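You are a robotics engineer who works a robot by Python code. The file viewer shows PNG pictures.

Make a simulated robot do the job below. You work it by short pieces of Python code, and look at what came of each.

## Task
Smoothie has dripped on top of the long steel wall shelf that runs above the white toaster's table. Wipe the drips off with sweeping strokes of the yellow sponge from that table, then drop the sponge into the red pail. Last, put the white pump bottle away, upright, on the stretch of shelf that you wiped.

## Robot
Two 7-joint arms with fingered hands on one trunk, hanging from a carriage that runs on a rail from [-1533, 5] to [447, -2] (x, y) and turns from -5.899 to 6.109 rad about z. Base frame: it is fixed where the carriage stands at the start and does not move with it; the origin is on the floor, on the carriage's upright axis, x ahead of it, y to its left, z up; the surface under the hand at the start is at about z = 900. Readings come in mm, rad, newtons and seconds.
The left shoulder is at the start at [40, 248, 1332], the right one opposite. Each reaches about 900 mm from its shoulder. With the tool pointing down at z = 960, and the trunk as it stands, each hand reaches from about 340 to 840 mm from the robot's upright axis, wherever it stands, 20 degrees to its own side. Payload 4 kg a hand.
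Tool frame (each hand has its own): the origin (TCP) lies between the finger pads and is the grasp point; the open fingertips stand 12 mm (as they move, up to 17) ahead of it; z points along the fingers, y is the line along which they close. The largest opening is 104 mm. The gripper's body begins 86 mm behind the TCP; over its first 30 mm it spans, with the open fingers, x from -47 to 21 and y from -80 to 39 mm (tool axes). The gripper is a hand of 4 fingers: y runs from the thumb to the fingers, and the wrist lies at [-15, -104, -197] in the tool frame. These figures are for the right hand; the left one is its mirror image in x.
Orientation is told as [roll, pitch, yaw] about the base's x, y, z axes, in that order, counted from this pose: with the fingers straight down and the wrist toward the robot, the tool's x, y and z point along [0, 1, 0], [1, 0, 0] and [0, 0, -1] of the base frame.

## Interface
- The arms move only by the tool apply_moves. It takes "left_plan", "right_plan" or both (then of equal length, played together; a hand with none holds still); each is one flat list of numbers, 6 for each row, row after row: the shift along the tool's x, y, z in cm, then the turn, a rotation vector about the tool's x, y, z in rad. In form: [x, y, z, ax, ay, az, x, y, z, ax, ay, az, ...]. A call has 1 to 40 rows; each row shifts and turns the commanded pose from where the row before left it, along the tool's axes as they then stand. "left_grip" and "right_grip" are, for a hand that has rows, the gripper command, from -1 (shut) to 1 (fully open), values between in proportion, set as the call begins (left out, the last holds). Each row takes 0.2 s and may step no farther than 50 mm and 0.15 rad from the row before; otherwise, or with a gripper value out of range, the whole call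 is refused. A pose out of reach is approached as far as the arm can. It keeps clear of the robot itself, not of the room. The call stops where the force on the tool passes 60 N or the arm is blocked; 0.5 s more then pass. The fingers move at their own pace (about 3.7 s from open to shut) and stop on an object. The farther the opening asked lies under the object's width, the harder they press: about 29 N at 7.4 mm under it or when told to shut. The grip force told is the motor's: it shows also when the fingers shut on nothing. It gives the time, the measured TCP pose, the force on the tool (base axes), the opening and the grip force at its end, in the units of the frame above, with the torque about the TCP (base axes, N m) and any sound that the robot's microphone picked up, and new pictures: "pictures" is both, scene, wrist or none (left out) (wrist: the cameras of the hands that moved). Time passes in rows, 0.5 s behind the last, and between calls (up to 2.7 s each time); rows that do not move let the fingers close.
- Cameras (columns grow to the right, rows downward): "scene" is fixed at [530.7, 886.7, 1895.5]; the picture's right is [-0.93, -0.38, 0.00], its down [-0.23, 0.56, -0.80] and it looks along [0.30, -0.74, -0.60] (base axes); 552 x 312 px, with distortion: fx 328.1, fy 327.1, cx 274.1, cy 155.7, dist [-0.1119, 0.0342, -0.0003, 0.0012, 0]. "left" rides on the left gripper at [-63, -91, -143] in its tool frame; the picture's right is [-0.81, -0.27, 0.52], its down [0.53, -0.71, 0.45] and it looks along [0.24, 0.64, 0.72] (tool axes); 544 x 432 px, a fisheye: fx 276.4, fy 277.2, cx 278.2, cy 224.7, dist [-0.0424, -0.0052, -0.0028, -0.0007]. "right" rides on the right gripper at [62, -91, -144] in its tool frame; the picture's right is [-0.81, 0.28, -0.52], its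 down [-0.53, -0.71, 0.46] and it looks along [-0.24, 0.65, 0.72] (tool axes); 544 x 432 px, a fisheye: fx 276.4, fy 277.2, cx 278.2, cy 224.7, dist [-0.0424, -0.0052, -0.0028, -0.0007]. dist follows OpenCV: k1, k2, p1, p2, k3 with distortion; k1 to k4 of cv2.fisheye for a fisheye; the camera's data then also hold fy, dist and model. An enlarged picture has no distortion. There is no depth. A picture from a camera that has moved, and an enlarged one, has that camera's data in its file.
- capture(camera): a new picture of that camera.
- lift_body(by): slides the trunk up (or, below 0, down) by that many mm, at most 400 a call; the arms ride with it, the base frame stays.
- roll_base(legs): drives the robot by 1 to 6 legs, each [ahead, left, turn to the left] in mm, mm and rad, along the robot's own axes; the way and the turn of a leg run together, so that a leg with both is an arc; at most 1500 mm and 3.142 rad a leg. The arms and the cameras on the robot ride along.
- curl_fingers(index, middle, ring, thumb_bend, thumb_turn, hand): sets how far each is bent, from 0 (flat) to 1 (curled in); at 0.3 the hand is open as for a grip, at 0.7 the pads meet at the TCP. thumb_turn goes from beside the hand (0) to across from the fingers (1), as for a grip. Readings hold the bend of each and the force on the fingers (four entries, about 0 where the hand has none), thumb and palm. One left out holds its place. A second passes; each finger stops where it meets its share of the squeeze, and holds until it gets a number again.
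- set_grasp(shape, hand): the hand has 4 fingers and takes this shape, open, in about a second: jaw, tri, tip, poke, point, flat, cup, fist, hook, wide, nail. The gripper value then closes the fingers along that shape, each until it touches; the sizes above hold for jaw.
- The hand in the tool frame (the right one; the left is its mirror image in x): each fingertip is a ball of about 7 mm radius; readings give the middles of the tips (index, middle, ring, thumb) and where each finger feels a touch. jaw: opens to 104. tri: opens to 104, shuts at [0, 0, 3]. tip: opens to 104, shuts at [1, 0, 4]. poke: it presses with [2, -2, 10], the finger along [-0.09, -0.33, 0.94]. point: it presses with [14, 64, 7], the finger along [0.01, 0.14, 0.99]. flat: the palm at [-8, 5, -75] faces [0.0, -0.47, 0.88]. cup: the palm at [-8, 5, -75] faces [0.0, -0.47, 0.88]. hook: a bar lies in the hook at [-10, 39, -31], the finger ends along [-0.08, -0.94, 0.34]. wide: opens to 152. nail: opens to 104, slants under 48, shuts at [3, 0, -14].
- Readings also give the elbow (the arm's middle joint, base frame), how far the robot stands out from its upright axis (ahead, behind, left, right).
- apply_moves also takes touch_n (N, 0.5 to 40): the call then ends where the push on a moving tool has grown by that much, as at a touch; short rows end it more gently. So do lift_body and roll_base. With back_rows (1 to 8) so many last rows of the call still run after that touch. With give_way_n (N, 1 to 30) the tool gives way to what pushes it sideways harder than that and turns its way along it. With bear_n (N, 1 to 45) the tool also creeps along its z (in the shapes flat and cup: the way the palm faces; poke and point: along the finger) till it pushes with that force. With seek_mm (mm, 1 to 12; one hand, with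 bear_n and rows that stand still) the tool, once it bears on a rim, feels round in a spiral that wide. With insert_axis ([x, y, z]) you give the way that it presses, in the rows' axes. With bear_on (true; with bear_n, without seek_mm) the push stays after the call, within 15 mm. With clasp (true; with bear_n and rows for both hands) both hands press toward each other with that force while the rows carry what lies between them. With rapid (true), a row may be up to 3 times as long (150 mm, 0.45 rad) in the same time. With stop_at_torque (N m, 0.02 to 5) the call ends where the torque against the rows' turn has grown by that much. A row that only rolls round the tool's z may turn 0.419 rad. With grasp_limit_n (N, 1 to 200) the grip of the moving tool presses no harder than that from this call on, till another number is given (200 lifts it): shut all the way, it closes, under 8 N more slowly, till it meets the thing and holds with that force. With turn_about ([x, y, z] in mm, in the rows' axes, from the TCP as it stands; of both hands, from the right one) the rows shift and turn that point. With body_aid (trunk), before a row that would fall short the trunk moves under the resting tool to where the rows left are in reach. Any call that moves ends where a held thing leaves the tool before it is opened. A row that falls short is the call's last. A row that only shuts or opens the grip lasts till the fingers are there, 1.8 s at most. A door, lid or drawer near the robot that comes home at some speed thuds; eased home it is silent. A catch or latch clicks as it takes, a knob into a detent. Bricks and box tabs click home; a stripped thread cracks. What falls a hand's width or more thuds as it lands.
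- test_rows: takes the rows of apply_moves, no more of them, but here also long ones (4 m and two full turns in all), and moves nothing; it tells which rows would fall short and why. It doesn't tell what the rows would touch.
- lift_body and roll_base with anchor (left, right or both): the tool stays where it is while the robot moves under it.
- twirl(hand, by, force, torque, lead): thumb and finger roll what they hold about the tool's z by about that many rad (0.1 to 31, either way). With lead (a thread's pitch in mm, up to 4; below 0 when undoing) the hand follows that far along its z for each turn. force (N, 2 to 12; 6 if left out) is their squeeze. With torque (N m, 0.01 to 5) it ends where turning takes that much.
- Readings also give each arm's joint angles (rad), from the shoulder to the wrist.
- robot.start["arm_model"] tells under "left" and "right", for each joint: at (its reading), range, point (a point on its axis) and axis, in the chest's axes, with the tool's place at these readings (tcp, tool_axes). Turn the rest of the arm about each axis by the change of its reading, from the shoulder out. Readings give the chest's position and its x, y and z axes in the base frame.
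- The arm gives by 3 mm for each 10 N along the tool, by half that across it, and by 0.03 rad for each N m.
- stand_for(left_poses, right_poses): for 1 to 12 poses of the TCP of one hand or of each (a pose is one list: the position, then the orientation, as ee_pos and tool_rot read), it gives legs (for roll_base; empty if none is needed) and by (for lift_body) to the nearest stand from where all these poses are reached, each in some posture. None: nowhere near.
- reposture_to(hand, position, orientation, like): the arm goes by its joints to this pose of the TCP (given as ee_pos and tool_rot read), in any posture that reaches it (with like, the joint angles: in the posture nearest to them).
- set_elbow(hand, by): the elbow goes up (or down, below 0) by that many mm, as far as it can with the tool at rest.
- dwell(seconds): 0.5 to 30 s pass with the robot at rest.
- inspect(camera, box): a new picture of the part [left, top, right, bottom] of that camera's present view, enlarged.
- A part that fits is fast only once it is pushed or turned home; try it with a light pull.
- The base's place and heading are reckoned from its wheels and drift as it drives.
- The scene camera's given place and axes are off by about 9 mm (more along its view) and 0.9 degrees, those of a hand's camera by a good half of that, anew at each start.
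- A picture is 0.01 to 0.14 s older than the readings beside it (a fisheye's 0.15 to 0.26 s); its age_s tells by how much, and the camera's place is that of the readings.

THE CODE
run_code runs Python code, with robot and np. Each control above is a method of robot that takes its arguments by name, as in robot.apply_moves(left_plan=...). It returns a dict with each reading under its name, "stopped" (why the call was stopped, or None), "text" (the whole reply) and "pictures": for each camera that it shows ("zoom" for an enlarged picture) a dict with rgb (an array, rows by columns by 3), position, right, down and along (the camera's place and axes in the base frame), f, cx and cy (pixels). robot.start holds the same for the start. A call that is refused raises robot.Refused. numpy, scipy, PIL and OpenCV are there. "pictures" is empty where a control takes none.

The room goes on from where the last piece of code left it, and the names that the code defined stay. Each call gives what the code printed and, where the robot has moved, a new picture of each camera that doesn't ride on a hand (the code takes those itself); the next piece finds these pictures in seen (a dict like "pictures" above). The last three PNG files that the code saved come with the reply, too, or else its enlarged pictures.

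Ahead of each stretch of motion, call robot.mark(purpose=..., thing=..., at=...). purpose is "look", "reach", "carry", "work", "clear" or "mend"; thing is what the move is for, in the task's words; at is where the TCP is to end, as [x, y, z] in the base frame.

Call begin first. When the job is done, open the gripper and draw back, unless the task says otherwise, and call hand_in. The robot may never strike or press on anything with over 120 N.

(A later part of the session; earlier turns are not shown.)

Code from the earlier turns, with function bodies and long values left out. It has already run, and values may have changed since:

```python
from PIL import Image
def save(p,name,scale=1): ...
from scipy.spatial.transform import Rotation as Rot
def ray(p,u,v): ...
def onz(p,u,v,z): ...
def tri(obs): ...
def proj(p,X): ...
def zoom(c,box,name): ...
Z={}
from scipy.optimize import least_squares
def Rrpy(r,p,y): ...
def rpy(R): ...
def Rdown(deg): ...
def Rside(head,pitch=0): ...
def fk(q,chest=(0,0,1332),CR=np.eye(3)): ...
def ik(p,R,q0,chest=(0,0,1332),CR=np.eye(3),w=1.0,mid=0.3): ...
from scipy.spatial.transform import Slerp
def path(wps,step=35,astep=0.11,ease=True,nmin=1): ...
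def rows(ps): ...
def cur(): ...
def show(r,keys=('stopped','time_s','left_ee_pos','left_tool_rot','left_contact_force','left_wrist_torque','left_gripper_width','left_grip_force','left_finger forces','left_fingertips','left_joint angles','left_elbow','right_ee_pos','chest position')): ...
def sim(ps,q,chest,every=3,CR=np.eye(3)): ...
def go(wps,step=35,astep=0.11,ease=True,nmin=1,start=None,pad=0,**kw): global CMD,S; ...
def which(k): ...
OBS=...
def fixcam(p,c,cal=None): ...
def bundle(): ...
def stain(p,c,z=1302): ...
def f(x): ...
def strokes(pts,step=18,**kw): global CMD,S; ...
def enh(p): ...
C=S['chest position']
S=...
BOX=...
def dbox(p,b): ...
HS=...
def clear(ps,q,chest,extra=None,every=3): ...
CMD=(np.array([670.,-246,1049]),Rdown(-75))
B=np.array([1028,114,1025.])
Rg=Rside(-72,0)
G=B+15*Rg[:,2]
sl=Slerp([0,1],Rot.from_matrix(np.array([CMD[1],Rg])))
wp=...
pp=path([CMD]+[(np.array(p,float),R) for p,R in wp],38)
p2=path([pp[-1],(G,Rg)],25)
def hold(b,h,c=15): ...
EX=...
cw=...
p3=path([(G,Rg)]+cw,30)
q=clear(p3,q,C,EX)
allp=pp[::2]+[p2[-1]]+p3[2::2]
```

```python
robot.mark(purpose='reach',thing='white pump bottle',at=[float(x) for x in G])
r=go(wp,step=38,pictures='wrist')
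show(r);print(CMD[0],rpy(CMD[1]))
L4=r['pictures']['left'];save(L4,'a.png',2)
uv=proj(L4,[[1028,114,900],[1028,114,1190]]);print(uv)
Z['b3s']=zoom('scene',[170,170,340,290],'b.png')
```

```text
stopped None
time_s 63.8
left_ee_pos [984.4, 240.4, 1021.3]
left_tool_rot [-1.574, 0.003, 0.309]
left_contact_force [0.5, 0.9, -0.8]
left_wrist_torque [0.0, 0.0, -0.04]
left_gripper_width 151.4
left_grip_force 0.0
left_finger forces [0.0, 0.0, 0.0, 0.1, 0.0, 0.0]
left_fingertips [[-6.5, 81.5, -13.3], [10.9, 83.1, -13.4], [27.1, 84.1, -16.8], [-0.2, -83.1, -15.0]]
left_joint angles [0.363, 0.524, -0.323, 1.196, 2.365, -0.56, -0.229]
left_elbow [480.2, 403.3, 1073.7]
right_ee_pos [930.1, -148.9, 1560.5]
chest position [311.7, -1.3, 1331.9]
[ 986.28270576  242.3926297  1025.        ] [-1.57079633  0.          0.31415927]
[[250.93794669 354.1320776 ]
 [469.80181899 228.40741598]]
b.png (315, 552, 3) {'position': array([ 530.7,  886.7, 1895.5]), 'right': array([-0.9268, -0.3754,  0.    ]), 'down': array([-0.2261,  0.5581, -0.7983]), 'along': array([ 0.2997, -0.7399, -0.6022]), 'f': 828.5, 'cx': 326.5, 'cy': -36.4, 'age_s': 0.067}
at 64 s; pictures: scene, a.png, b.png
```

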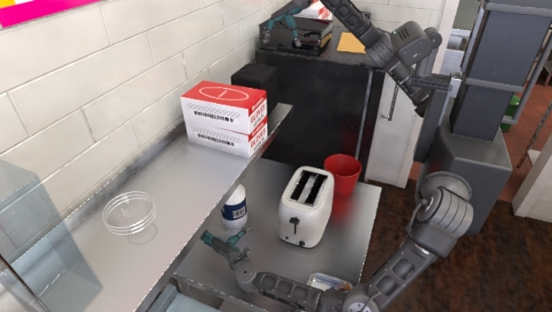

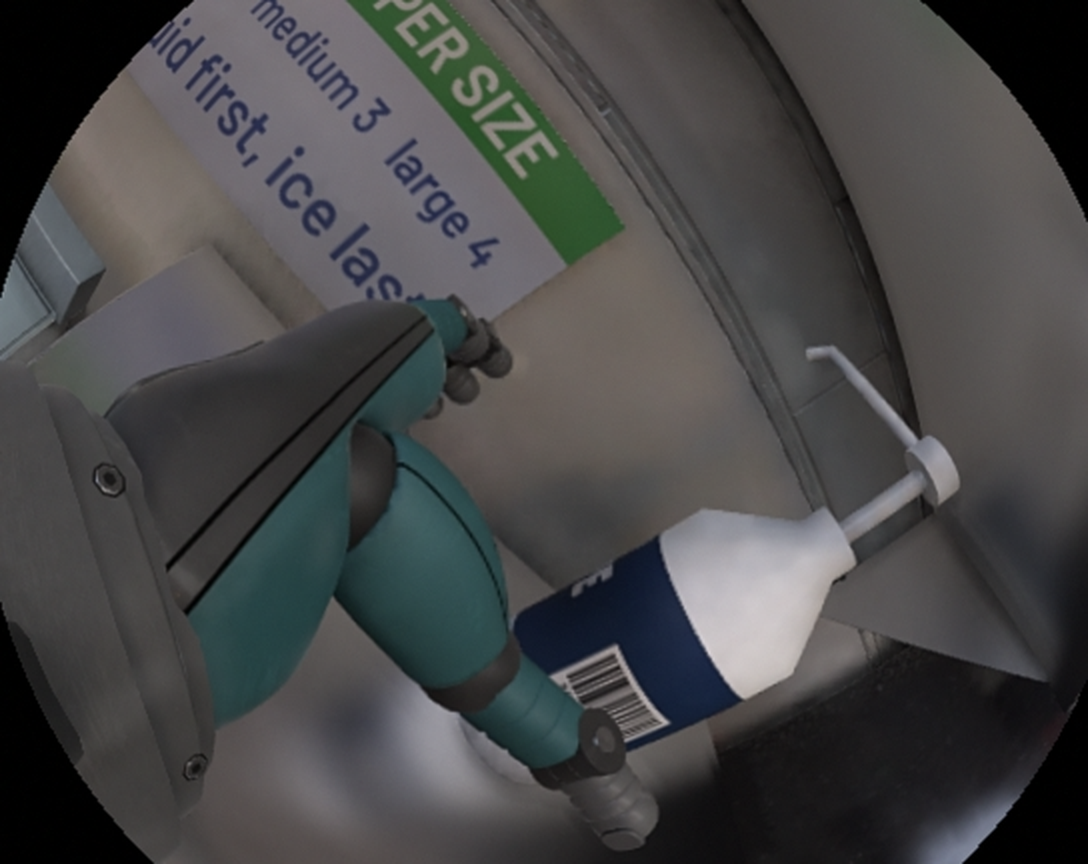

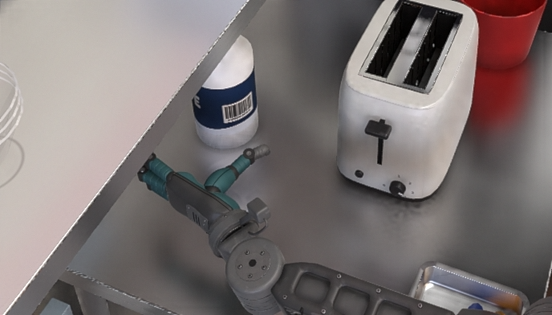

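```python
Z['L4']=L4
OBS['bc1'].append(('l','L4',669/2,723/2));OBS['neck'].append(('l','L4',841/2,535/2))
OBS['bc3']=[('s','b_s',268,174),('l','b_l',200,391),('l','L4',618/2,645/2)]
OBS['box'].append(('l','w3',240,308))
CAL=bundle()
for nm,l4 in (('raw',L4),('cal',fixcam(L4,'l'))):
    az=lambda u,v:(lambda d:np.arctan2(d[1],d[0]))(ray(l4,u/2,v/2)[1])
    a1=np.mean([az(700,510),az(660,534),az(600,569),az(530,606)]);a2=np.mean([az(793,673),az(745,699),az(690,724),az(640,745)])
    dist=49/np.sin((a1-a2)/2);c=l4['position'][:2]+dist*np.array([np.cos((a1+a2)/2),np.sin((a1+a2)/2)]);print(nm,l4['position'],dist,c)
    def hz(u,v):
        o,d=ray(l4,u/2,v/2);return (o+d*dist/np.linalg.norm(d[:2])).round()
    print(hz(948,462),hz(930,472),hz(841,535),hz(700,510))
    zz=hz(930,472)[2];print('spout',onz(l4,832/2,350/2,zz).round(),onz(l4,832/2,350/2,zz-8).round())
    print('bracket',[(lambda o,d:(o+d*(1178-o[0])/d[0]).round())(*ray(l4,u/2,v/2)) for u,v in [(822,617),(940,512)]],onz(l4,1045/2,682/2,1290).round())
```

```text
spA [636.5 117.9 927.8] [1.7 1.7 4.2]
spB [659.   56.9 932.1] [1.7 1.7 4. ]
spC [570.6  22.8 926.6] [1.2 1.7 3.4]
spD [547.8  83.9 926.4] [1.1 1.1 4.1]
slot1 [ 708.9  106.3 1090.6] [1.6 1.3 3. ]
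slot2 [ 807.5  106.4 1091.4] [1.9 1.3 2.9]
slot4 [ 707.7  -74.2 1091.2] [1.8 1.7 3.2]
tc [ 499.5 -311.2  896.5] [1.3 3.3 2.4]
lever [ 759.1  163.4 1060.5] [1.8 1.3 3.1]
bc1 [ 980.1  115.8 1000. ] [1.5 1.7 0.9]
bc2 [982.7 115.9 959.6] [3.1 1.8 4. ]
neck [1029.6  115.3 1116. ] [1.5 1.4 0.8]
drip [1008.1  343.2 1301.2] [2.8 1.7 2.3]
box [ 905.2  185.4 1301.8] [1.2 0.6 1.4]
boxtop [ 904.5  179.1 1469.6] [3.1 1.2 2.1]
bc3 [1007.6  156.8 1000.2] [2.  2.  1.1]
[[ -0.556  -4.964 -18.035   0.006  -0.008   0.003]
 [ -1.828  -1.489   6.146  -0.001  -0.003  -0.004]
 [ -0.678  -0.729   0.268   0.001   0.001   0.006]] 27.19848475560839 3.193374145346997
raw [ 853.6  349.2 1084.9] 284.97834335879054 [1021.6230028  119.0241396]
[1019.  117. 1190.] [1021.  118. 1178.] [1021.  119. 1118.] [1059.  151. 1061.]
spout [1114.  149. 1178.] [1091.  166. 1170.]
bracket [array([1178., -218., 1096.]), array([1178., -174., 1271.])] [ 950. -266. 1290.]
cal [ 859.72066617  348.18824559 1082.69909549] 284.99638503173327 [1027.96081445  118.14870119]
[1026.  117. 1187.] [1028.  118. 1175.] [1028.  118. 1116.] [1065.  151. 1059.]
spout [1121.  149. 1175.] [1098.  166. 1167.]
bracket [array([1178., -206., 1093.]), array([1178., -161., 1264.])] [ 959. -271. 1290.]
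at 64 s; pictures: none, as the robot has not moved
```

```python
B=np.array([1027,117,1022.]);G=B+15*Rg[:,2]
r=go([(G+[1,1.5,1],Rg)],step=22,pictures='wrist')
show(r,('stopped','left_ee_pos','left_contact_force','left_finger forces'))
save(r['pictures']['left'],'b.png',1)
if not r['stopped'] and np.linalg.norm(r['left_contact_force'])<4:
    r=robot.apply_moves(left_plan=[0.]*6*2,left_grip=-0.3,grasp_limit_n=35,pictures='wrist');S=r
    print(r['text'][:900])
    save(r['pictures']['left'],'a.png',2)
zoom('scene',[195,175,295,250],'c.png');None
```

```text
stopped None
left_ee_pos [1029.5, 101.4, 1021.9]
left_contact_force [0.2, 0.1, -1.0]
left_finger forces [0.1, 0.0, 0.0, 0.1, 0.0, 0.0]
time_s: 67.9
left_ee_pos: [1028.0, 103.4, 1022.4]
left_tool_rot: [-1.574, -0.003, 0.312]
left_contact_force: [-1.3, 1.5, -0.2]
left_mean force: [0.29, 1.92, 0.24]
left_wrist_torque: [-0.08, -0.49, 0.06]
left_gripper_width: 99.1
left_grip_force: 29.6
left_shape: wide
left_bend: [0.34, 0.38, 0.38, 0.37, 0.99]
left_finger forces: [20.0, 10.6, 6.1, 0.0, 35.4, 0.0]
left_fingertips: [[-5.6, 53.1, 3.8], [11.9, 47.7, 3.2], [27.5, 49.5, 0.3], [0.5, -61.5, -0.6]]
left_touch: [[-9.1, 43.2, -22.2], [10.8, 44.5, 3.7], [26.6, 44.2, -0.1], [-0.9, -51.9, -21.1]]
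left_joint angles: [0.511, 0.276, -0.44, 1.066, 2.276, -0.401, -0.288]
left_elbow: [530.4, 322.3, 1067.5]
right_ee_pos: [930.0, -148.8, 1560.1]
right_tool_rot: [-0.001, 0.0, 0.005]
right_contact_force: [-0.2, 1.0, 0.5]
right_mean force: [0.11, -0.13, 0.24]
right_wrist_torque: [0.01, -0.02, 0.01]
right_gripper_width: 103.7
right_grip_force: 0.0
r
c.png (315, 552, 3) {'position': array([ 530.7,  886.7, 1895.5]), 'right': array([-0.9268, -0.3754,  0.    ]), 'down': array([-0.2261,  0.5581, -0.7983]), 'along': array([ 0.2997, -0.7399, -0.6022]), 'f': 1343.7, 'cx': 397.7, 'cy': -79.4, 'age_s': 0.069}
at 68 s; pictures: scene, b.png, a.png, c.png
```

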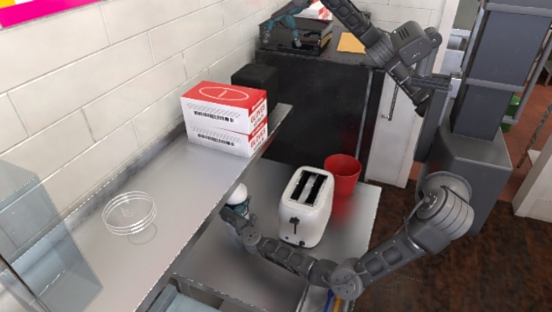

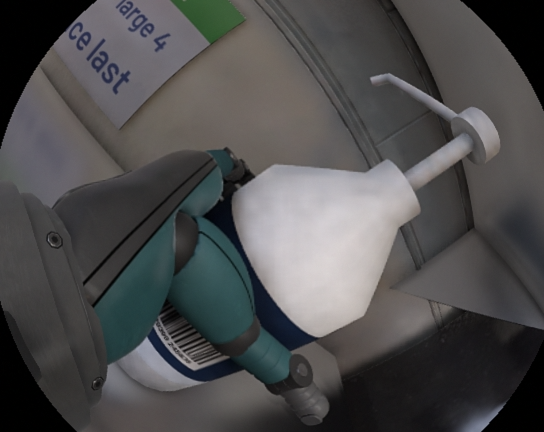

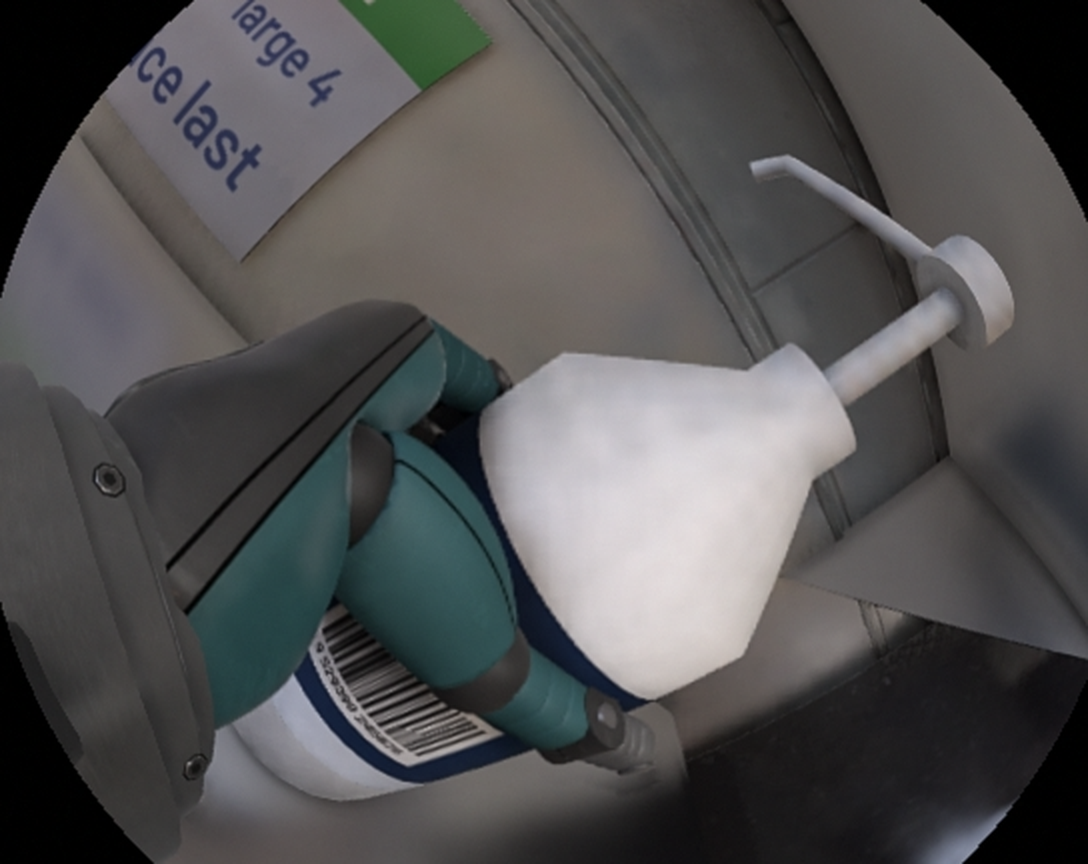

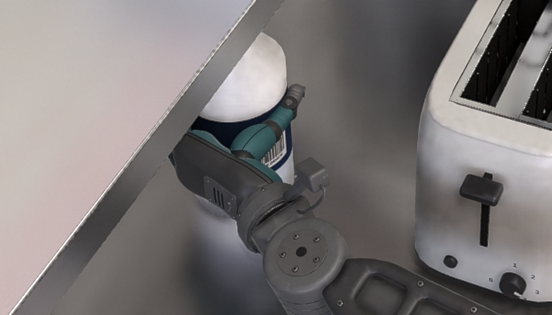

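```python
Lg=r['pictures']['left'];Gz=S['left_ee_pos'][2]
print('spout tip',tri([(fixcam(L4,'l'),832/2,350/2),(fixcam(Lg,'l'),388,77)]))
EX=np.array([[-156,0,-15,20],[-152,95,-25,8],[-152,50,-20,8],[-60,0,-15,40],[0,0,-15,50],[75,0,-15,50]]+[[124,-3+49*np.cos(t),-15+49*np.sin(t),0] for t in np.arange(8)*np.pi/4])
cw=[hold((1023,125,1046),-72),hold((925,270,1052),-68),hold((800,325,1072),-65),hold((772,335,1190),-62),hold((785,340,1400),-58),hold((850,343,1465),-52),hold((1005,345,1448),-42)]
p3=path([CMD]+cw,32);q=clear(p3,np.array(S['left_joint angles']),C,EX)
print(len(p3));t=robot.test_rows(left_plan=rows(p3));print(t['text'],t.keys())
```

```text
spout tip (array([1127.4,  143.5, 1177.4]), [np.float64(0.0), np.float64(0.0)])
0 [1033.  104. 1023.] [ 0.51  0.28 -0.44  1.07  2.27 -0.4  -0.27] 0.0 el [ 531.  325. 1072.] wr [ 872.  260. 1008.]
3 [1014.  134. 1048.] [ 0.45  0.42 -0.47  1.26  2.23 -0.32 -0.12] 0.0 el [ 509.  366. 1073.] wr [ 851.  287. 1033.]
6 [ 959.  226. 1050.] [ 0.23  0.59 -0.3   1.47  2.27 -0.37 -0.09] 0.0 el [ 442.  420. 1071.] wr [ 790.  372. 1035.]
9 [ 878.  284. 1057.] [-0.11  0.68 -0.05  1.71  2.32 -0.39 -0.09] 0.0 el [ 355.  450. 1077.] wr [ 705.  424. 1042.]
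12 [ 802.  313. 1077.] [-0.44  0.68  0.21  1.95  2.33 -0.4  -0.06] 0.0 el [ 272.  455. 1094.] wr [ 623.  447. 1062.]
15 [ 780.  321. 1175.] [-0.69  0.88  0.45  2.21  2.33 -0.21  0.2 ] 0.0 el [ 248.  505. 1163.] wr [ 595.  447. 1160.]
18 [ 781.  324. 1274.] [-1.1   1.13  0.96  2.35  2.39 -0.02  0.48] 0.0 el [ 257.  551. 1264.] wr [ 593.  444. 1259.]
21 [ 789.  326. 1370.] [-0.68  1.1   0.94  2.37  1.32 -0.4   1.69] 0.0 el [ 288.  548. 1223.] wr [ 597.  440. 1355.]
24 [ 830.  330. 1453.] [-0.47  1.35  0.91  2.25  1.14 -0.52  2.06] 0.0 el [ 347.  569. 1281.] wr [ 630.  429. 1438.]
27 [ 915.  333. 1464.] [-0.52  1.68  0.8   2.04  0.69 -0.42  2.63] 0.0 el [ 399.  567. 1372.] wr [ 705.  410. 1449.]
30 [1005.  335. 1451.] [-0.89  1.93  1.04  1.79  0.37 -0.43  3.  ] 0.0 el [ 471.  541. 1408.] wr [ 789.  392. 1436.]
31 [1016.  335. 1448.] [-0.96  1.96  1.1   1.75  0.36 -0.44  3.  ] 0.0 el [ 481.  538. 1405.] wr [ 800.  389. 1433.]
{'toaster': (57, 5, 6), 'lever': (47, 0, 32), 'shelf': (19, 13, 13), 'gloves': (75, 4, 12), 'table': (0, 0, 17), 'tray': (66, 10, 10), 'wall': (55, 0, 13), 'pail': (303, 0, 6), 'bowl': (59, 31, 3)}
32
every row is in reach
left fingertips at the last pose, as now bent (base frame): [[1056.0, 373.0, 1451.0], [1052.0, 369.0, 1434.0], [1051.0, 372.0, 1418.0], [976.0, 291.0, 1445.0]] dict_keys(['stopped', 'text', 'every row is in reach', 'left fingertips at the last pose, as now bent (base frame)', 'pictures'])
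at 68 s; pictures: scene
```

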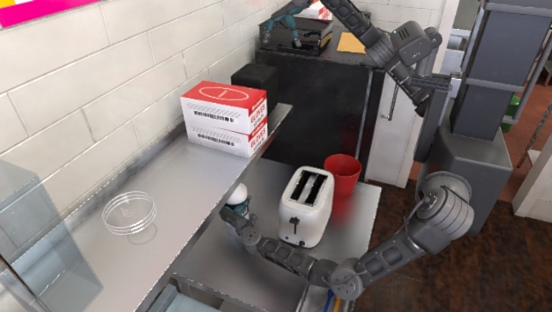

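```python
cwA=[hold((1023,125,1047),-72),hold((920,265,1054),-69),hold((755,325,1085),-66)]
cwB=[hold((760,330,1170),-66),hold((800,336,1290),-64),hold((810,340,1410),-60),hold((870,343,1468),-55),hold((1005,345,1446),-47)]
pA=path([CMD]+cwA,30);pB=path([pA[-1]]+cwB,32)
q=clear(pA+pB[1:],np.array(S['left_joint angles']),C,EX)
t=robot.test_rows(left_plan=rows(pA+pB[1:]));print(len(pA+pB),t['text'])
if t['text'].startswith('every row'):
    robot.mark(purpose='carry',thing='white pump bottle',at=[1015,334,1425])
    r=go(cwA,step=30,pictures='wrist')
    show(r);print(CMD[0],rpy(CMD[1]),r.get('left_touch'))
    save(r['pictures']['left'],'a.png',2)
    Z['c1']=zoom('scene',[190,170,390,312],'b.png')
```

```text
0 [1033.  104. 1023.] [ 0.51  0.28 -0.44  1.07  2.27 -0.4  -0.27] 0.0 el [ 531.  325. 1072.] wr [ 872.  260. 1008.]
3 [1016.  129. 1049.] [ 0.47  0.41 -0.48  1.25  2.23 -0.33 -0.12] 0.0 el [ 513.  363. 1074.] wr [ 854.  282. 1034.]
6 [ 964.  210. 1052.] [ 0.26  0.58 -0.34  1.45  2.26 -0.37 -0.08] 0.0 el [ 452.  415. 1071.] wr [ 799.  360. 1037.]
9 [ 900.  266. 1057.] [-0.    0.67 -0.13  1.65  2.3  -0.4  -0.07] 0.0 el [ 381.  446. 1076.] wr [ 731.  411. 1042.]
12 [ 822.  300. 1072.] [-0.34  0.69  0.12  1.88  2.32 -0.42 -0.07] 0.0 el [ 298.  458. 1090.] wr [ 648.  440. 1057.]
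15 [ 761.  311. 1085.] [-0.59  0.63  0.31  2.05  2.32 -0.46 -0.06] 0.0 el [ 234.  446. 1103.] wr [ 585.  449. 1070.]
18 [ 764.  315. 1147.] [-0.65  0.76  0.42  2.17  2.3  -0.36  0.13] 0.0 el [ 237.  480. 1136.] wr [ 588.  453. 1132.]
21 [ 788.  320. 1235.] [-0.75  1.03  0.62  2.25  2.29 -0.19  0.43] 0.0 el [ 267.  535. 1205.] wr [ 610.  454. 1220.]
24 [ 810.  324. 1326.] [-1.15  1.27  1.15  2.26  2.   -0.07  1.03] 0.1 el [ 294.  565. 1292.] wr [ 627.  452. 1310.]
27 [ 819.  327. 1416.] [-0.96  1.33  1.25  2.25  1.38 -0.31  1.81] 0.0 el [ 316.  569. 1296.] wr [ 629.  445. 1401.]
30 [ 891.  331. 1468.] [-0.84  1.59  1.18  2.05  1.07 -0.37  2.21] 0.0 el [ 386.  571. 1347.] wr [ 691.  430. 1453.]
33 [ 981.  334. 1458.] [-0.99  1.84  1.2   1.81  0.64 -0.33  2.66] 0.0 el [ 453.  552. 1385.] wr [ 772.  413. 1443.]
35 [1015.  334. 1446.] [-1.08  1.93  1.24  1.71  0.5  -0.32  2.81] 0.0 el [ 481.  541. 1389.] wr [ 804.  407. 1431.]
{'toaster': (54, 6, 6), 'lever': (47, 0, 32), 'shelf': (2, 24, 1), 'gloves': (73, 5, 12), 'table': (0, 0, 17), 'tray': (53, 15, 23), 'wall': (55, 0, 13), 'pail': (303, 0, 6), 'bowl': (59, 35, 5)}
37 every row is in reach
left fingertips at the last pose, as now bent (base frame): [[1057.0, 368.0, 1449.0], [1054.0, 365.0, 1432.0], [1052.0, 367.0, 1416.0], [971.0, 293.0, 1443.0]]
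stopped None
time_s 71.4
left_ee_pos [758.5, 308.2, 1084.1]
left_tool_rot [-1.574, 0.01, 0.414]
left_contact_force [-0.4, -0.2, -14.0]
left_wrist_torque [-0.05, -0.13, 0.01]
left_gripper_width 99.4
left_grip_force 28.7
left_finger forces [19.1, 10.6, 6.2, 0.0, 36.1, 0.0]
left_fingertips [[-3.8, 52.8, 4.8], [13.2, 47.6, 3.9], [28.3, 49.8, 1.1], [0.5, -59.9, 0.7]]
left_joint angles [-0.607, 0.679, 0.298, 2.054, 2.4, -0.429, -0.108]
left_elbow [234.4, 456.7, 1113.2]
right_ee_pos [929.7, -149.4, 1560.1]
chest position [310.2, -1.3, 1332.3]
[ 761.10104965  311.29681814 1085.        ] [-1.57079633  0.          0.41887902] [[-5.5, 44.0, -20.9], [12.8, 44.5, 2.9], [29.5, 44.6, -0.5], [-0.6, -52.2, -20.5]]
b.png (315, 552, 3) {'position': array([ 530.7,  886.7, 1895.5]), 'right': array([-0.9268, -0.3754,  0.    ]), 'down': array([-0.2261,  0.5581, -0.7983]), 'along': array([ 0.2997, -0.7399, -0.6022]), 'f': 695.1, 'cx': 240.8, 'cy': -30.6, 'age_s': 0.106}
at 71 s; pictures: scene, a.png, b.png
```

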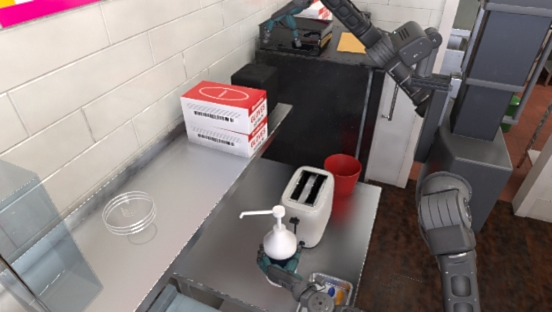

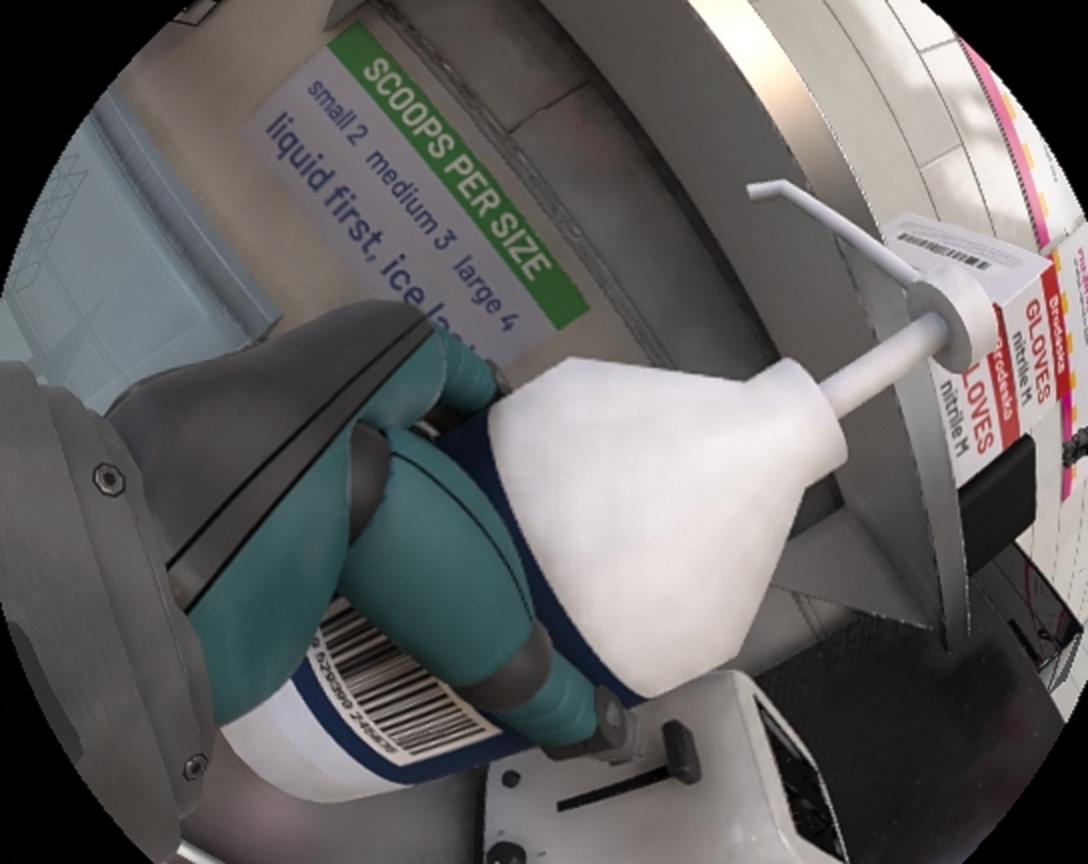

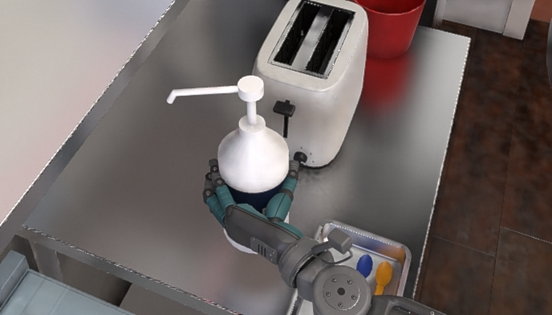

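```python
L5=r['pictures']['left']
Z['c2']=zoom('scene',[235,195,325,295],'b.png')
l5=robot.capture(camera='left')['pictures']['left']
im=Image.fromarray(np.asarray(l5['rgb']).astype(np.uint8)).crop((95,80,515,415)).resize((1260,1005),Image.BICUBIC);im.save('a.png')
```

```text
b.png (315, 552, 3) {'position': array([ 530.7,  886.7, 1895.5]), 'right': array([-0.9268, -0.3754,  0.    ]), 'down': array([-0.2261,  0.5581, -0.7983]), 'along': array([ 0.2997, -0.7399, -0.6022]), 'f': 997.7, 'cx': 257.7, 'cy': -120.2, 'age_s': 0.106}
at 71 s; pictures: b.png, a.png
```

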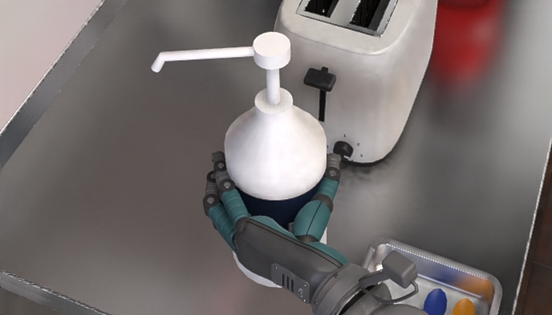

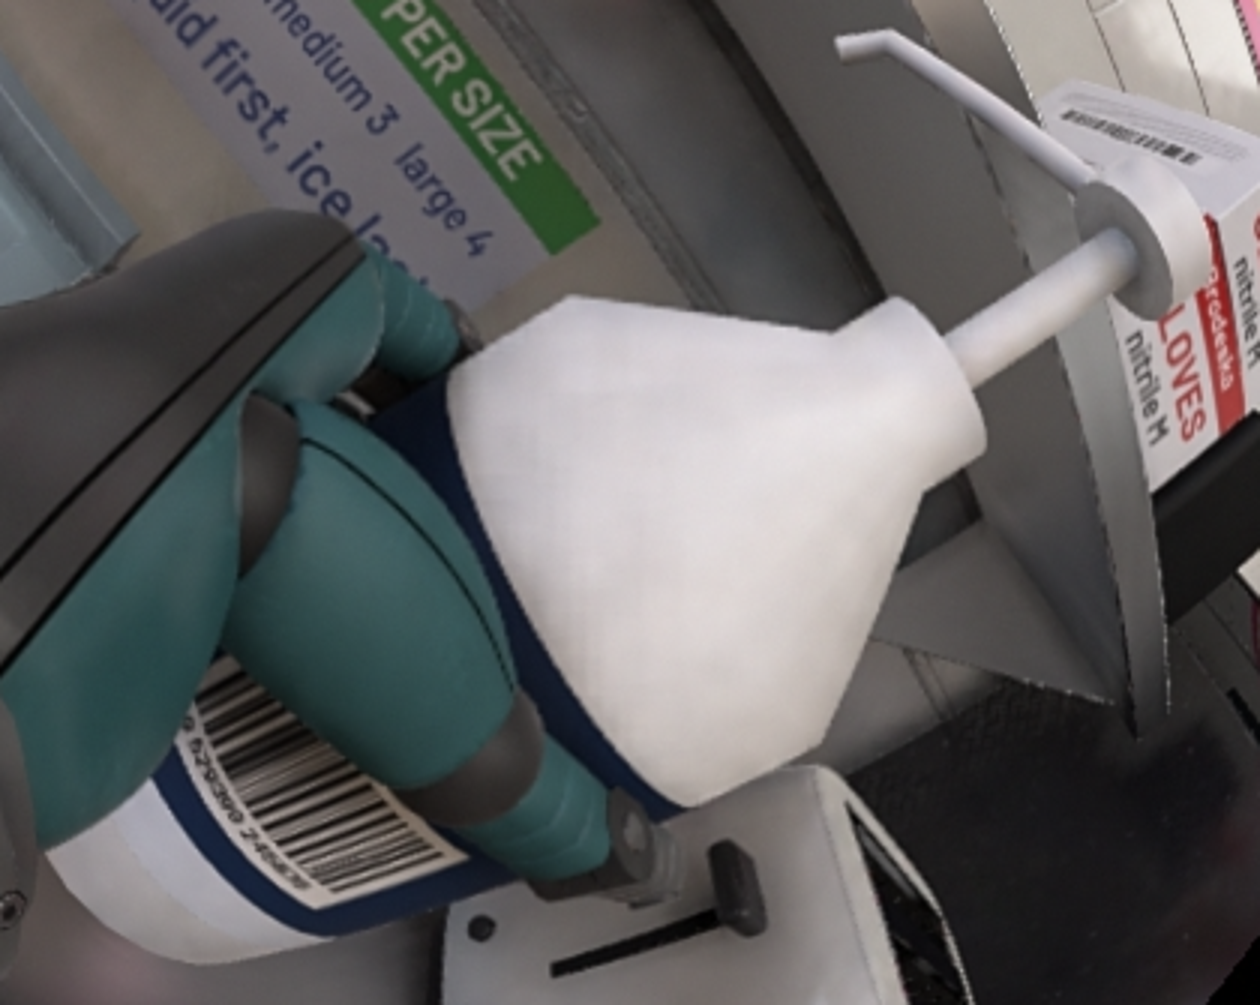

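```python
lc=fixcam(l5,'l');sc=fixcam(Z['c2'],'s')
cv=lambda u,v:(95+(u+.5)/3-.5,80+(v+.5)/3-.5)
sil=[(lc,)+cv(*q_) for q_ in [(566,297),(510,333),(450,368),(385,412),(820,743),(760,775),(695,805),(515,881),(420,913),(335,938),(230,962)]]+[(sc,224,150),(sc,327,152),(sc,234,252),(sc,327,238)]
axp=[(lc,)+cv(1122,248),(lc,)+cv(962,362),(sc,272,43),(sc,273,99)]
def f(x):
    c=np.array([x[0],x[1],1084.]);a=np.array([x[2],x[3],1.]);res=[]
    for L,rad in((sil,x[4]),(axp,0)):
        for p,u,v in L:
            o,d=ray(p,u,v);n=np.cross(d,a);n/=np.linalg.norm(n);dd=(c-o)@n+(x[5] if p is sc else 0)
            res.append(abs(dd)-rad if rad else dd)
    return res+[(x[4]-49),x[5]*.2]
o=least_squares(f,[750,322,0,0,49,0]);print(o.x.round(3),o.fun.round(1))
ax=np.array([o.x[2],o.x[3],1]);ax/=np.linalg.norm(ax)
p,R=cur();print('axis in tool',R.T@ax,'centre in tool',R.T@(np.array([o.x[0],o.x[1],1084])-p))
```

```text
[752.101 313.142   0.062  -0.062  49.714  -0.473] [ 0.  -0.2  0.3 -0.1 -0.   0.1 -0.1  0.1  0.   0.  -0.3  1.1  0.4 -0.6
 -0.   0.4 -0.6 -0.7  0.6  0.7 -0.1]
axis in tool [-0.99619103  0.02142523  0.08452449] centre in tool [ 0.11595648 -3.86919697 -7.0988563 ]
at 71 s; pictures: none, as the robot has not moved
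```

```python
at=R.T@ax
def corr(at):
    v=np.cross(at,[-1,0,0]);return Rot.from_rotvec(v/np.linalg.norm(v)*np.arcsin(np.linalg.norm(v))).as_matrix()
Rc=corr(at);ct=np.array([0,-4,-7.])
def hold2(b,h): R=Rside(h,0)@Rc;return (np.array(b,float)-R@ct,R)
HSopen=HS.copy();HS[:4,1]=[52,52,55,55];HS[6,1]=-60;HS[7,1]=-52
cwB=[hold2((758,326,1170),-66),hold2((785,334,1290),-64),hold2((798,340,1410),-60),hold2((870,343,1472),-55),hold2((1008,345,1448),-47)]
pB=path([CMD]+cwB,28)
q=clear(pB,np.array(S['left_joint angles']),C,EX@Rc+[0,0,8])
t=robot.test_rows(left_plan=rows(pB));print(len(pB),t['text'])
```

```text
Traceback (most recent call last):
  File "code41", line 9, in <module>
    q=clear(pB,np.array(S['left_joint angles']),C,EX@Rc+[0,0,8])
                                                  ~~^~~
ValueError: matmul: Input operand 1 has a mismatch in its core dimension 0, with gufunc signature (n?,k),(k,m?)->(n?,m?) (size 3 is different from 4)
at 71 s; pictures: none, as the robot has not moved
```

```python
EX2=np.c_[(EX[:,:3]+[0,0,8])@Rc,EX[:,3]]
q=clear(pB,np.array(S['left_joint angles']),C,EX2)
H=np.vstack([HS,EX2]);dmin=min((dbox(p_+H[:,:3]@R_.T,BOX['shelf'])-H[:,3]).min() for p_,R_ in pB[:-5]);print(dmin)
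t=robot.test_rows(left_plan=rows(pB));print(len(pB),t['text'])
if t['text'].startswith('every row') and dmin>18:
    r=go(cwB,step=28,pictures='wrist')
    show(r);print(CMD[0],rpy(CMD[1]),r.get('left_touch'))
    l6=r['pictures']['left']
    Image.fromarray(np.asarray(l6['rgb']).astype(np.uint8)).crop((95,80,515,415)).resize((1260,1005),Image.BICUBIC).save('a.png')
    Z['c3']=zoom('scene',[110,50,270,210],'b.png')
```

```text
0 [ 761.  311. 1085.] [-0.6   0.66  0.3   2.05  2.39 -0.44 -0.11] 0.0 el [ 235.  454. 1110.] wr [ 585.  449. 1070.]
3 [ 763.  318. 1139.] [-0.62  0.7   0.39  2.12  2.39 -0.41  0.  ] 0.0 el [ 235.  465. 1120.] wr [ 588.  455. 1112.]
6 [ 773.  325. 1218.] [-0.66  0.85  0.53  2.22  2.39 -0.3   0.22] 0.0 el [ 248.  500. 1155.] wr [ 597.  459. 1184.]
9 [ 792.  330. 1297.] [-0.78  1.08  0.75  2.27  2.39 -0.15  0.48] 0.0 el [ 273.  543. 1221.] wr [ 613.  459. 1263.]
12 [ 800.  334. 1381.] [-1.15  1.24  1.27  2.29  1.73 -0.08  1.4 ] 0.1 el [ 283.  563. 1292.] wr [ 615.  455. 1347.]
15 [ 833.  338. 1450.] [-0.89  1.37  1.21  2.21  1.21 -0.27  2.03] 0.0 el [ 331.  571. 1301.] wr [ 640.  447. 1417.]
18 [ 906.  340. 1472.] [-0.82  1.62  1.1   2.01  0.77 -0.27  2.52] 0.0 el [ 392.  570. 1351.] wr [ 706.  434. 1439.]
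21 [ 986.  342. 1460.] [-1.07  1.84  1.25  1.79  0.3  -0.28  3.  ] 0.0 el [ 456.  553. 1378.] wr [ 779.  420. 1426.]
23 [1016.  343. 1449.] [-1.15  1.91  1.3   1.7   0.3  -0.28  3.  ] 6.6 el [ 479.  544. 1380.] wr [ 805.  416. 1422.]
{'toaster': (121, 0, 16), 'lever': (87, 0, 16), 'shelf': (22, 23, 17), 'gloves': (106, 18, 21), 'table': (60, 0, 20), 'tray': (53, 0, 22), 'wall': (96, 23, 13), 'pail': (431, 0, 16), 'bowl': (51, 23, 5)}
29.06140221980407
24 every row is in reach
left fingertips at the last pose, as now bent (base frame): [[1057.0, 377.0, 1451.0], [1055.0, 373.0, 1434.0], [1055.0, 375.0, 1417.0], [973.0, 302.0, 1444.0]]
stopped None
time_s 78.2
left_ee_pos [1015.6, 344.0, 1445.8]
left_tool_rot [-1.659, -0.015, 0.746]
left_contact_force [-0.1, -0.4, -14.6]
left_wrist_torque [0.03, -0.1, 0.01]
left_gripper_width 99.9
left_grip_force 29.2
left_finger forces [18.6, 10.3, 5.0, 0.0, 34.4, 0.1]
left_fingertips [[-3.8, 52.8, 4.8], [12.8, 49.3, 4.8], [28.3, 49.8, 1.1], [2.1, -60.1, 1.0]]
left_joint angles [0.805, 0.789, -0.199, 1.693, 0.787, -0.654, 1.763]
left_elbow [538.3, 477.6, 1193.5]
right_ee_pos [929.7, -149.5, 1560.7]
chest position [309.8, -1.2, 1332.5]
[1015.67452517  342.62453583 1448.67737235] [-1.65544126 -0.02142687  0.75139899] [[-6.2, 43.8, -20.0], [12.6, 43.5, 3.9], [29.3, 43.6, -0.2], [1.5, -51.5, -21.3]]
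b.png (315, 552, 3) {'position': array([ 530.7,  886.7, 1895.5]), 'right': array([-0.9268, -0.3754,  0.    ]), 'down': array([-0.2261,  0.5581, -0.7983]), 'along': array([ 0.2997, -0.7399, -0.6022]), 'f': 619.6, 'cx': 441.1, 'cy': 208.1, 'age_s': 0.082}
at 78 s; pictures: scene, a.png, b.png
```

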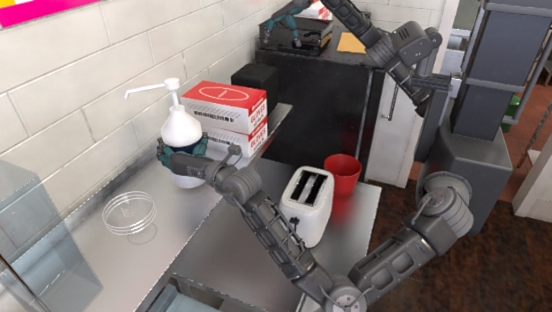

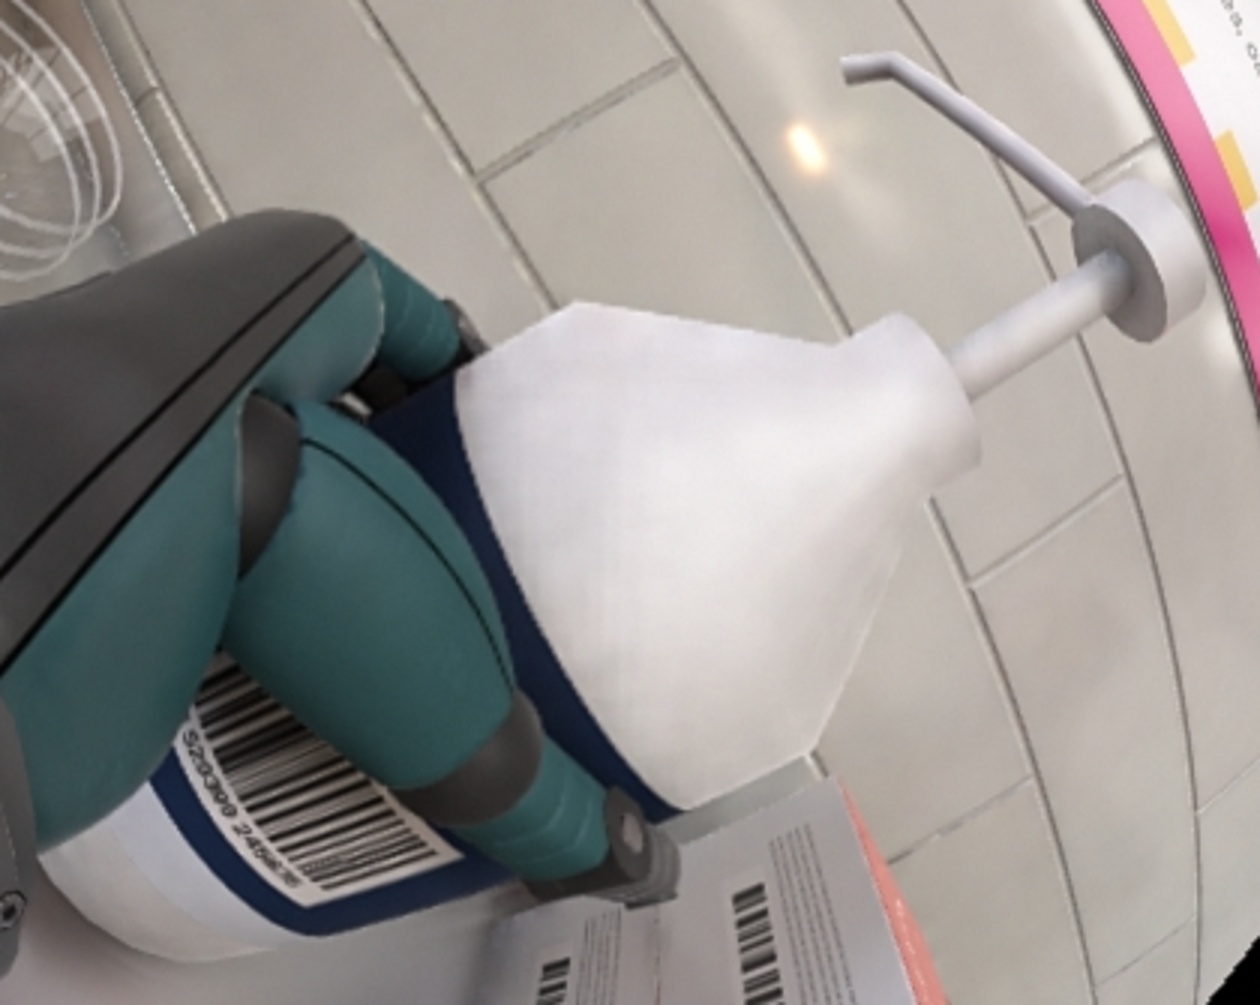

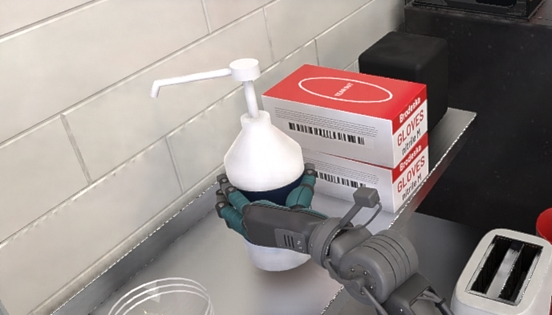

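```python
lc=fixcam(l6,'l');sc=fixcam(Z['c3'],'s')
sil=[(lc,)+cv(*q_) for q_ in [(574,302),(515,337),(457,372),(385,413),(812,750),(755,781),(690,810),(510,880),(420,910),(330,936),(225,959)]]+[(sc,223,163),(sc,303,160),(sc,251,254),(sc,312,250)]
axp=[(lc,)+cv(1118,270),(lc,)+cv(958,376),(sc,244,64),(sc,255,119)]
def f(x):
    c=np.array([x[0],x[1],1446.]);a=np.array([x[2],x[3],1.]);res=[]
    for L,rad in((sil,x[4]),(axp,0)):
        for p,u,v in L:
            o,d=ray(p,u,v);n=np.cross(d,a);n/=np.linalg.norm(n);dd=(c-o)@n+(x[5] if p is sc else 0)
            res.append(abs(dd)-rad if rad else dd)
    return res+[(x[4]-49),x[5]*.2]
o=least_squares(f,[1008,345,0,0,49,0]);print(o.x.round(3),o.fun.round(1))
ax=np.array([o.x[2],o.x[3],1]);ax/=np.linalg.norm(ax);p,R=cur();at=R.T@ax;print(at)
if np.hypot(*o.x[2:4])<0.06:
    Rc=corr(at)
    r=go([hold2((1008,345,1439),-47),hold2((1008,345,1418),-47)],step=3,ease=False,touch_n=11,pictures='wrist')
    show(r);print(r.get('left_touch'))
    save(r['pictures']['left'],'a.png',2)
    Z['c4']=zoom('scene',[110,50,270,210],'b.png')
```

```text
[1001.133  347.583   -0.011    0.001   46.943   -5.885] [-0.1  0.   0.2  0.8 -0.3  0.2 -0.  -0.2 -0.1  0.1  0.   2.8  3.  -4.4
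 -4.1 -0.6 -0.7  0.4  0.4 -2.1 -1.2]
[-0.99677254  0.00716777  0.079957  ]
stopped stopped in row 11 (left hand): the force on the tool changed by as much as was asked; the commanded pose now lies on the row's line, as far along as the tool got
time_s 81.0
left_ee_pos [1016.9, 345.3, 1423.8]
left_tool_rot [-1.655, -0.006, 0.747]
left_contact_force [-1.2, 1.9, -8.0]
left_wrist_torque [0.06, -0.26, 0.03]
left_gripper_width 99.9
left_grip_force 29.2
left_finger forces [19.7, 10.1, 4.8, 0.0, 34.7, 0.0]
left_fingertips [[-5.2, 51.8, 3.5], [12.0, 47.8, 5.3], [27.6, 48.7, 0.1], [-0.5, -59.6, 0.9]]
left_joint angles [0.754, 0.798, -0.195, 1.703, 0.775, -0.621, 1.778]
left_elbow [529.5, 477.6, 1183.5]
right_ee_pos [929.9, -149.4, 1560.8]
chest position [310.0, -1.0, 1332.3]
[[-7.6, 43.8, -19.9], [13.5, 45.0, 3.5], [27.9, 44.3, -0.1], [-1.0, -51.4, -21.5]]
b.png (315, 552, 3) {'position': array([ 530.7,  886.7, 1895.5]), 'right': array([-0.9268, -0.3754,  0.    ]), 'down': array([-0.2261,  0.5581, -0.7983]), 'along': array([ 0.2997, -0.7399, -0.6022]), 'f': 619.6, 'cx': 441.1, 'cy': 208.1, 'age_s': 0.101}
at 81 s; pictures: scene, a.png, b.png
```

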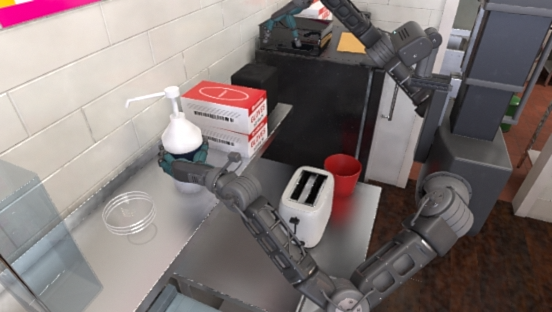

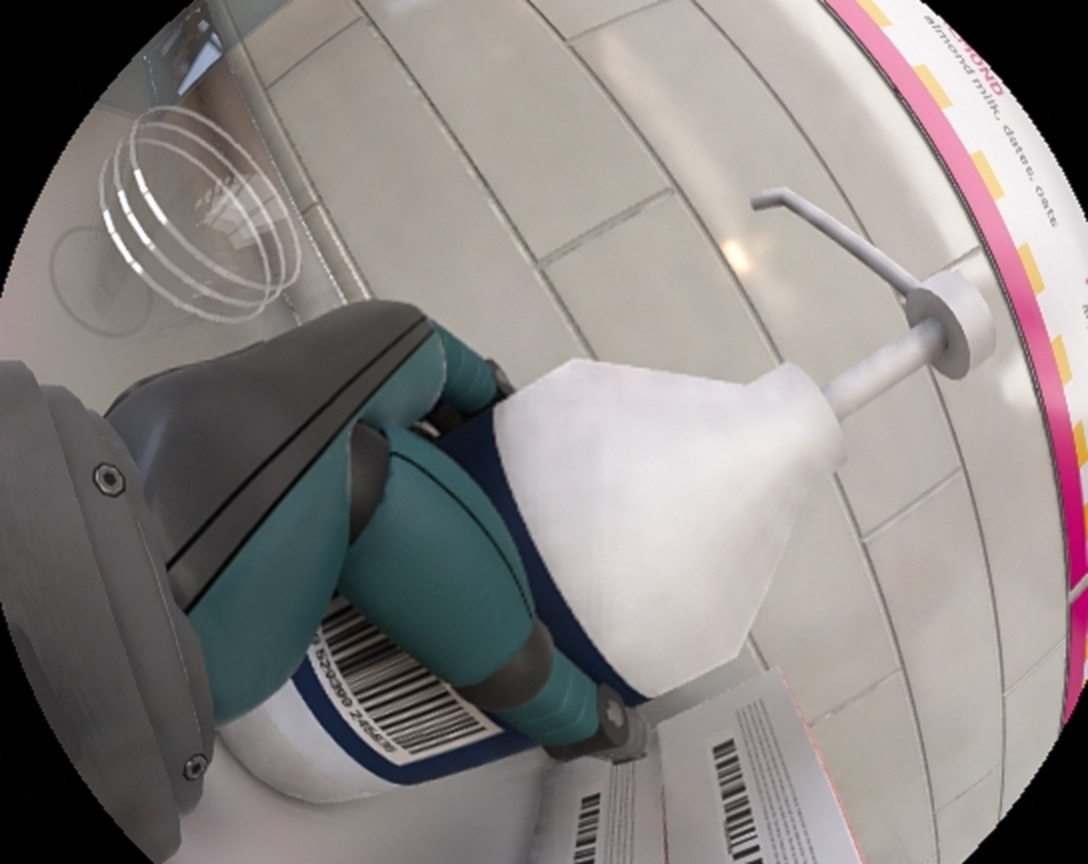

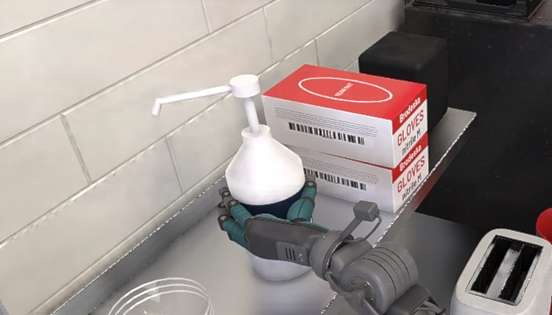

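```python
robot.mark(purpose='clear',thing='white pump bottle',at=[830,410,1455])
p,R=cur()
r=robot.apply_moves(left_plan=[float(x) for x in R.T@np.array([0,0,-0.15])]+[0.]*3+[0.]*6,left_grip=0.75);S=r
show(r,('stopped','left_ee_pos','left_contact_force','left_gripper_width','left_finger forces','left_fingertips'))
CMD=cur()
HS=HSopen.copy();HS[:4,1]=[73,73,68,68];HS[:2,2]=-5;HS[6,1:3]=[-74,-5];HS[[0,1,6],3]=8;HS[2:4,3]=11;HS[7]=[0,-58,-45,11]
Bc=np.array([1008,347.])
ww=[(np.r_[Bc,1442]-55*Rside(-43)[:,2],Rside(-43,-4)),((830,410,1455),Rside(-43,-4))]
pw=path([CMD]+[(np.array(a,float),b) for a,b in ww],25)
for p_,R_ in pw:
    X=p_+HS[:,:3]@R_.T
    db=np.hypot(np.maximum(0,np.linalg.norm(X[:,:2]-[1040,548],axis=1)-65),np.maximum(0,X[:,2]-1372))-HS[:,3]
    print(p_.round(),(np.linalg.norm(X[:,:2]-Bc,axis=1)-49-HS[:,3]).min().round(),db.min().round())
print(robot.test_rows(left_plan=rows(pw))['text'])
save(robot.capture(camera='left')['pictures']['left'],'a.png',2)
zoom('scene',[110,50,270,210],'b.png');None
```

```text
stopped None
left_ee_pos [1017.3, 343.2, 1420.4]
left_contact_force [-1.4, 1.2, 0.1]
left_gripper_width 141.8
left_finger forces [0.1, 0.0, 0.0, 0.0, 1.3, 0.0]
left_fingertips [[-5.9, 73.3, -6.0], [11.3, 73.3, -5.2], [27.3, 74.5, -8.8], [2.5, -82.7, -15.7]]
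[1017.  343. 1420.] 5.0 50.0
[1013.  348. 1423.] 8.0 48.0
[1002.  360. 1429.] 15.0 40.0
[ 985.  375. 1437.] 24.0 36.0
[ 966.  385. 1442.] 37.0 40.0
[ 947.  392. 1446.] 44.0 48.0
[ 926.  398. 1449.] 54.0 60.0
[ 904.  403. 1451.] 68.0 70.0
[ 881.  407. 1453.] 83.0 84.0
[ 856.  409. 1455.] 100.0 100.0
[ 838.  410. 1455.] 113.0 114.0
[ 830.  410. 1455.] 119.0 120.0
every row is in reach
left fingertips at the last pose, as now bent (base frame): [[874.0, 468.0, 1462.0], [876.0, 468.0, 1445.0], [874.0, 470.0, 1429.0], [762.0, 360.0, 1456.0]]
b.png (315, 552, 3) {'position': array([ 530.7,  886.7, 1895.5]), 'right': array([-0.9268, -0.3754,  0.    ]), 'down': array([-0.2261,  0.5581, -0.7983]), 'along': array([ 0.2997, -0.7399, -0.6022]), 'f': 619.6, 'cx': 441.1, 'cy': 208.1, 'age_s': 0.094}
at 84 s; pictures: scene, a.png, b.png
```

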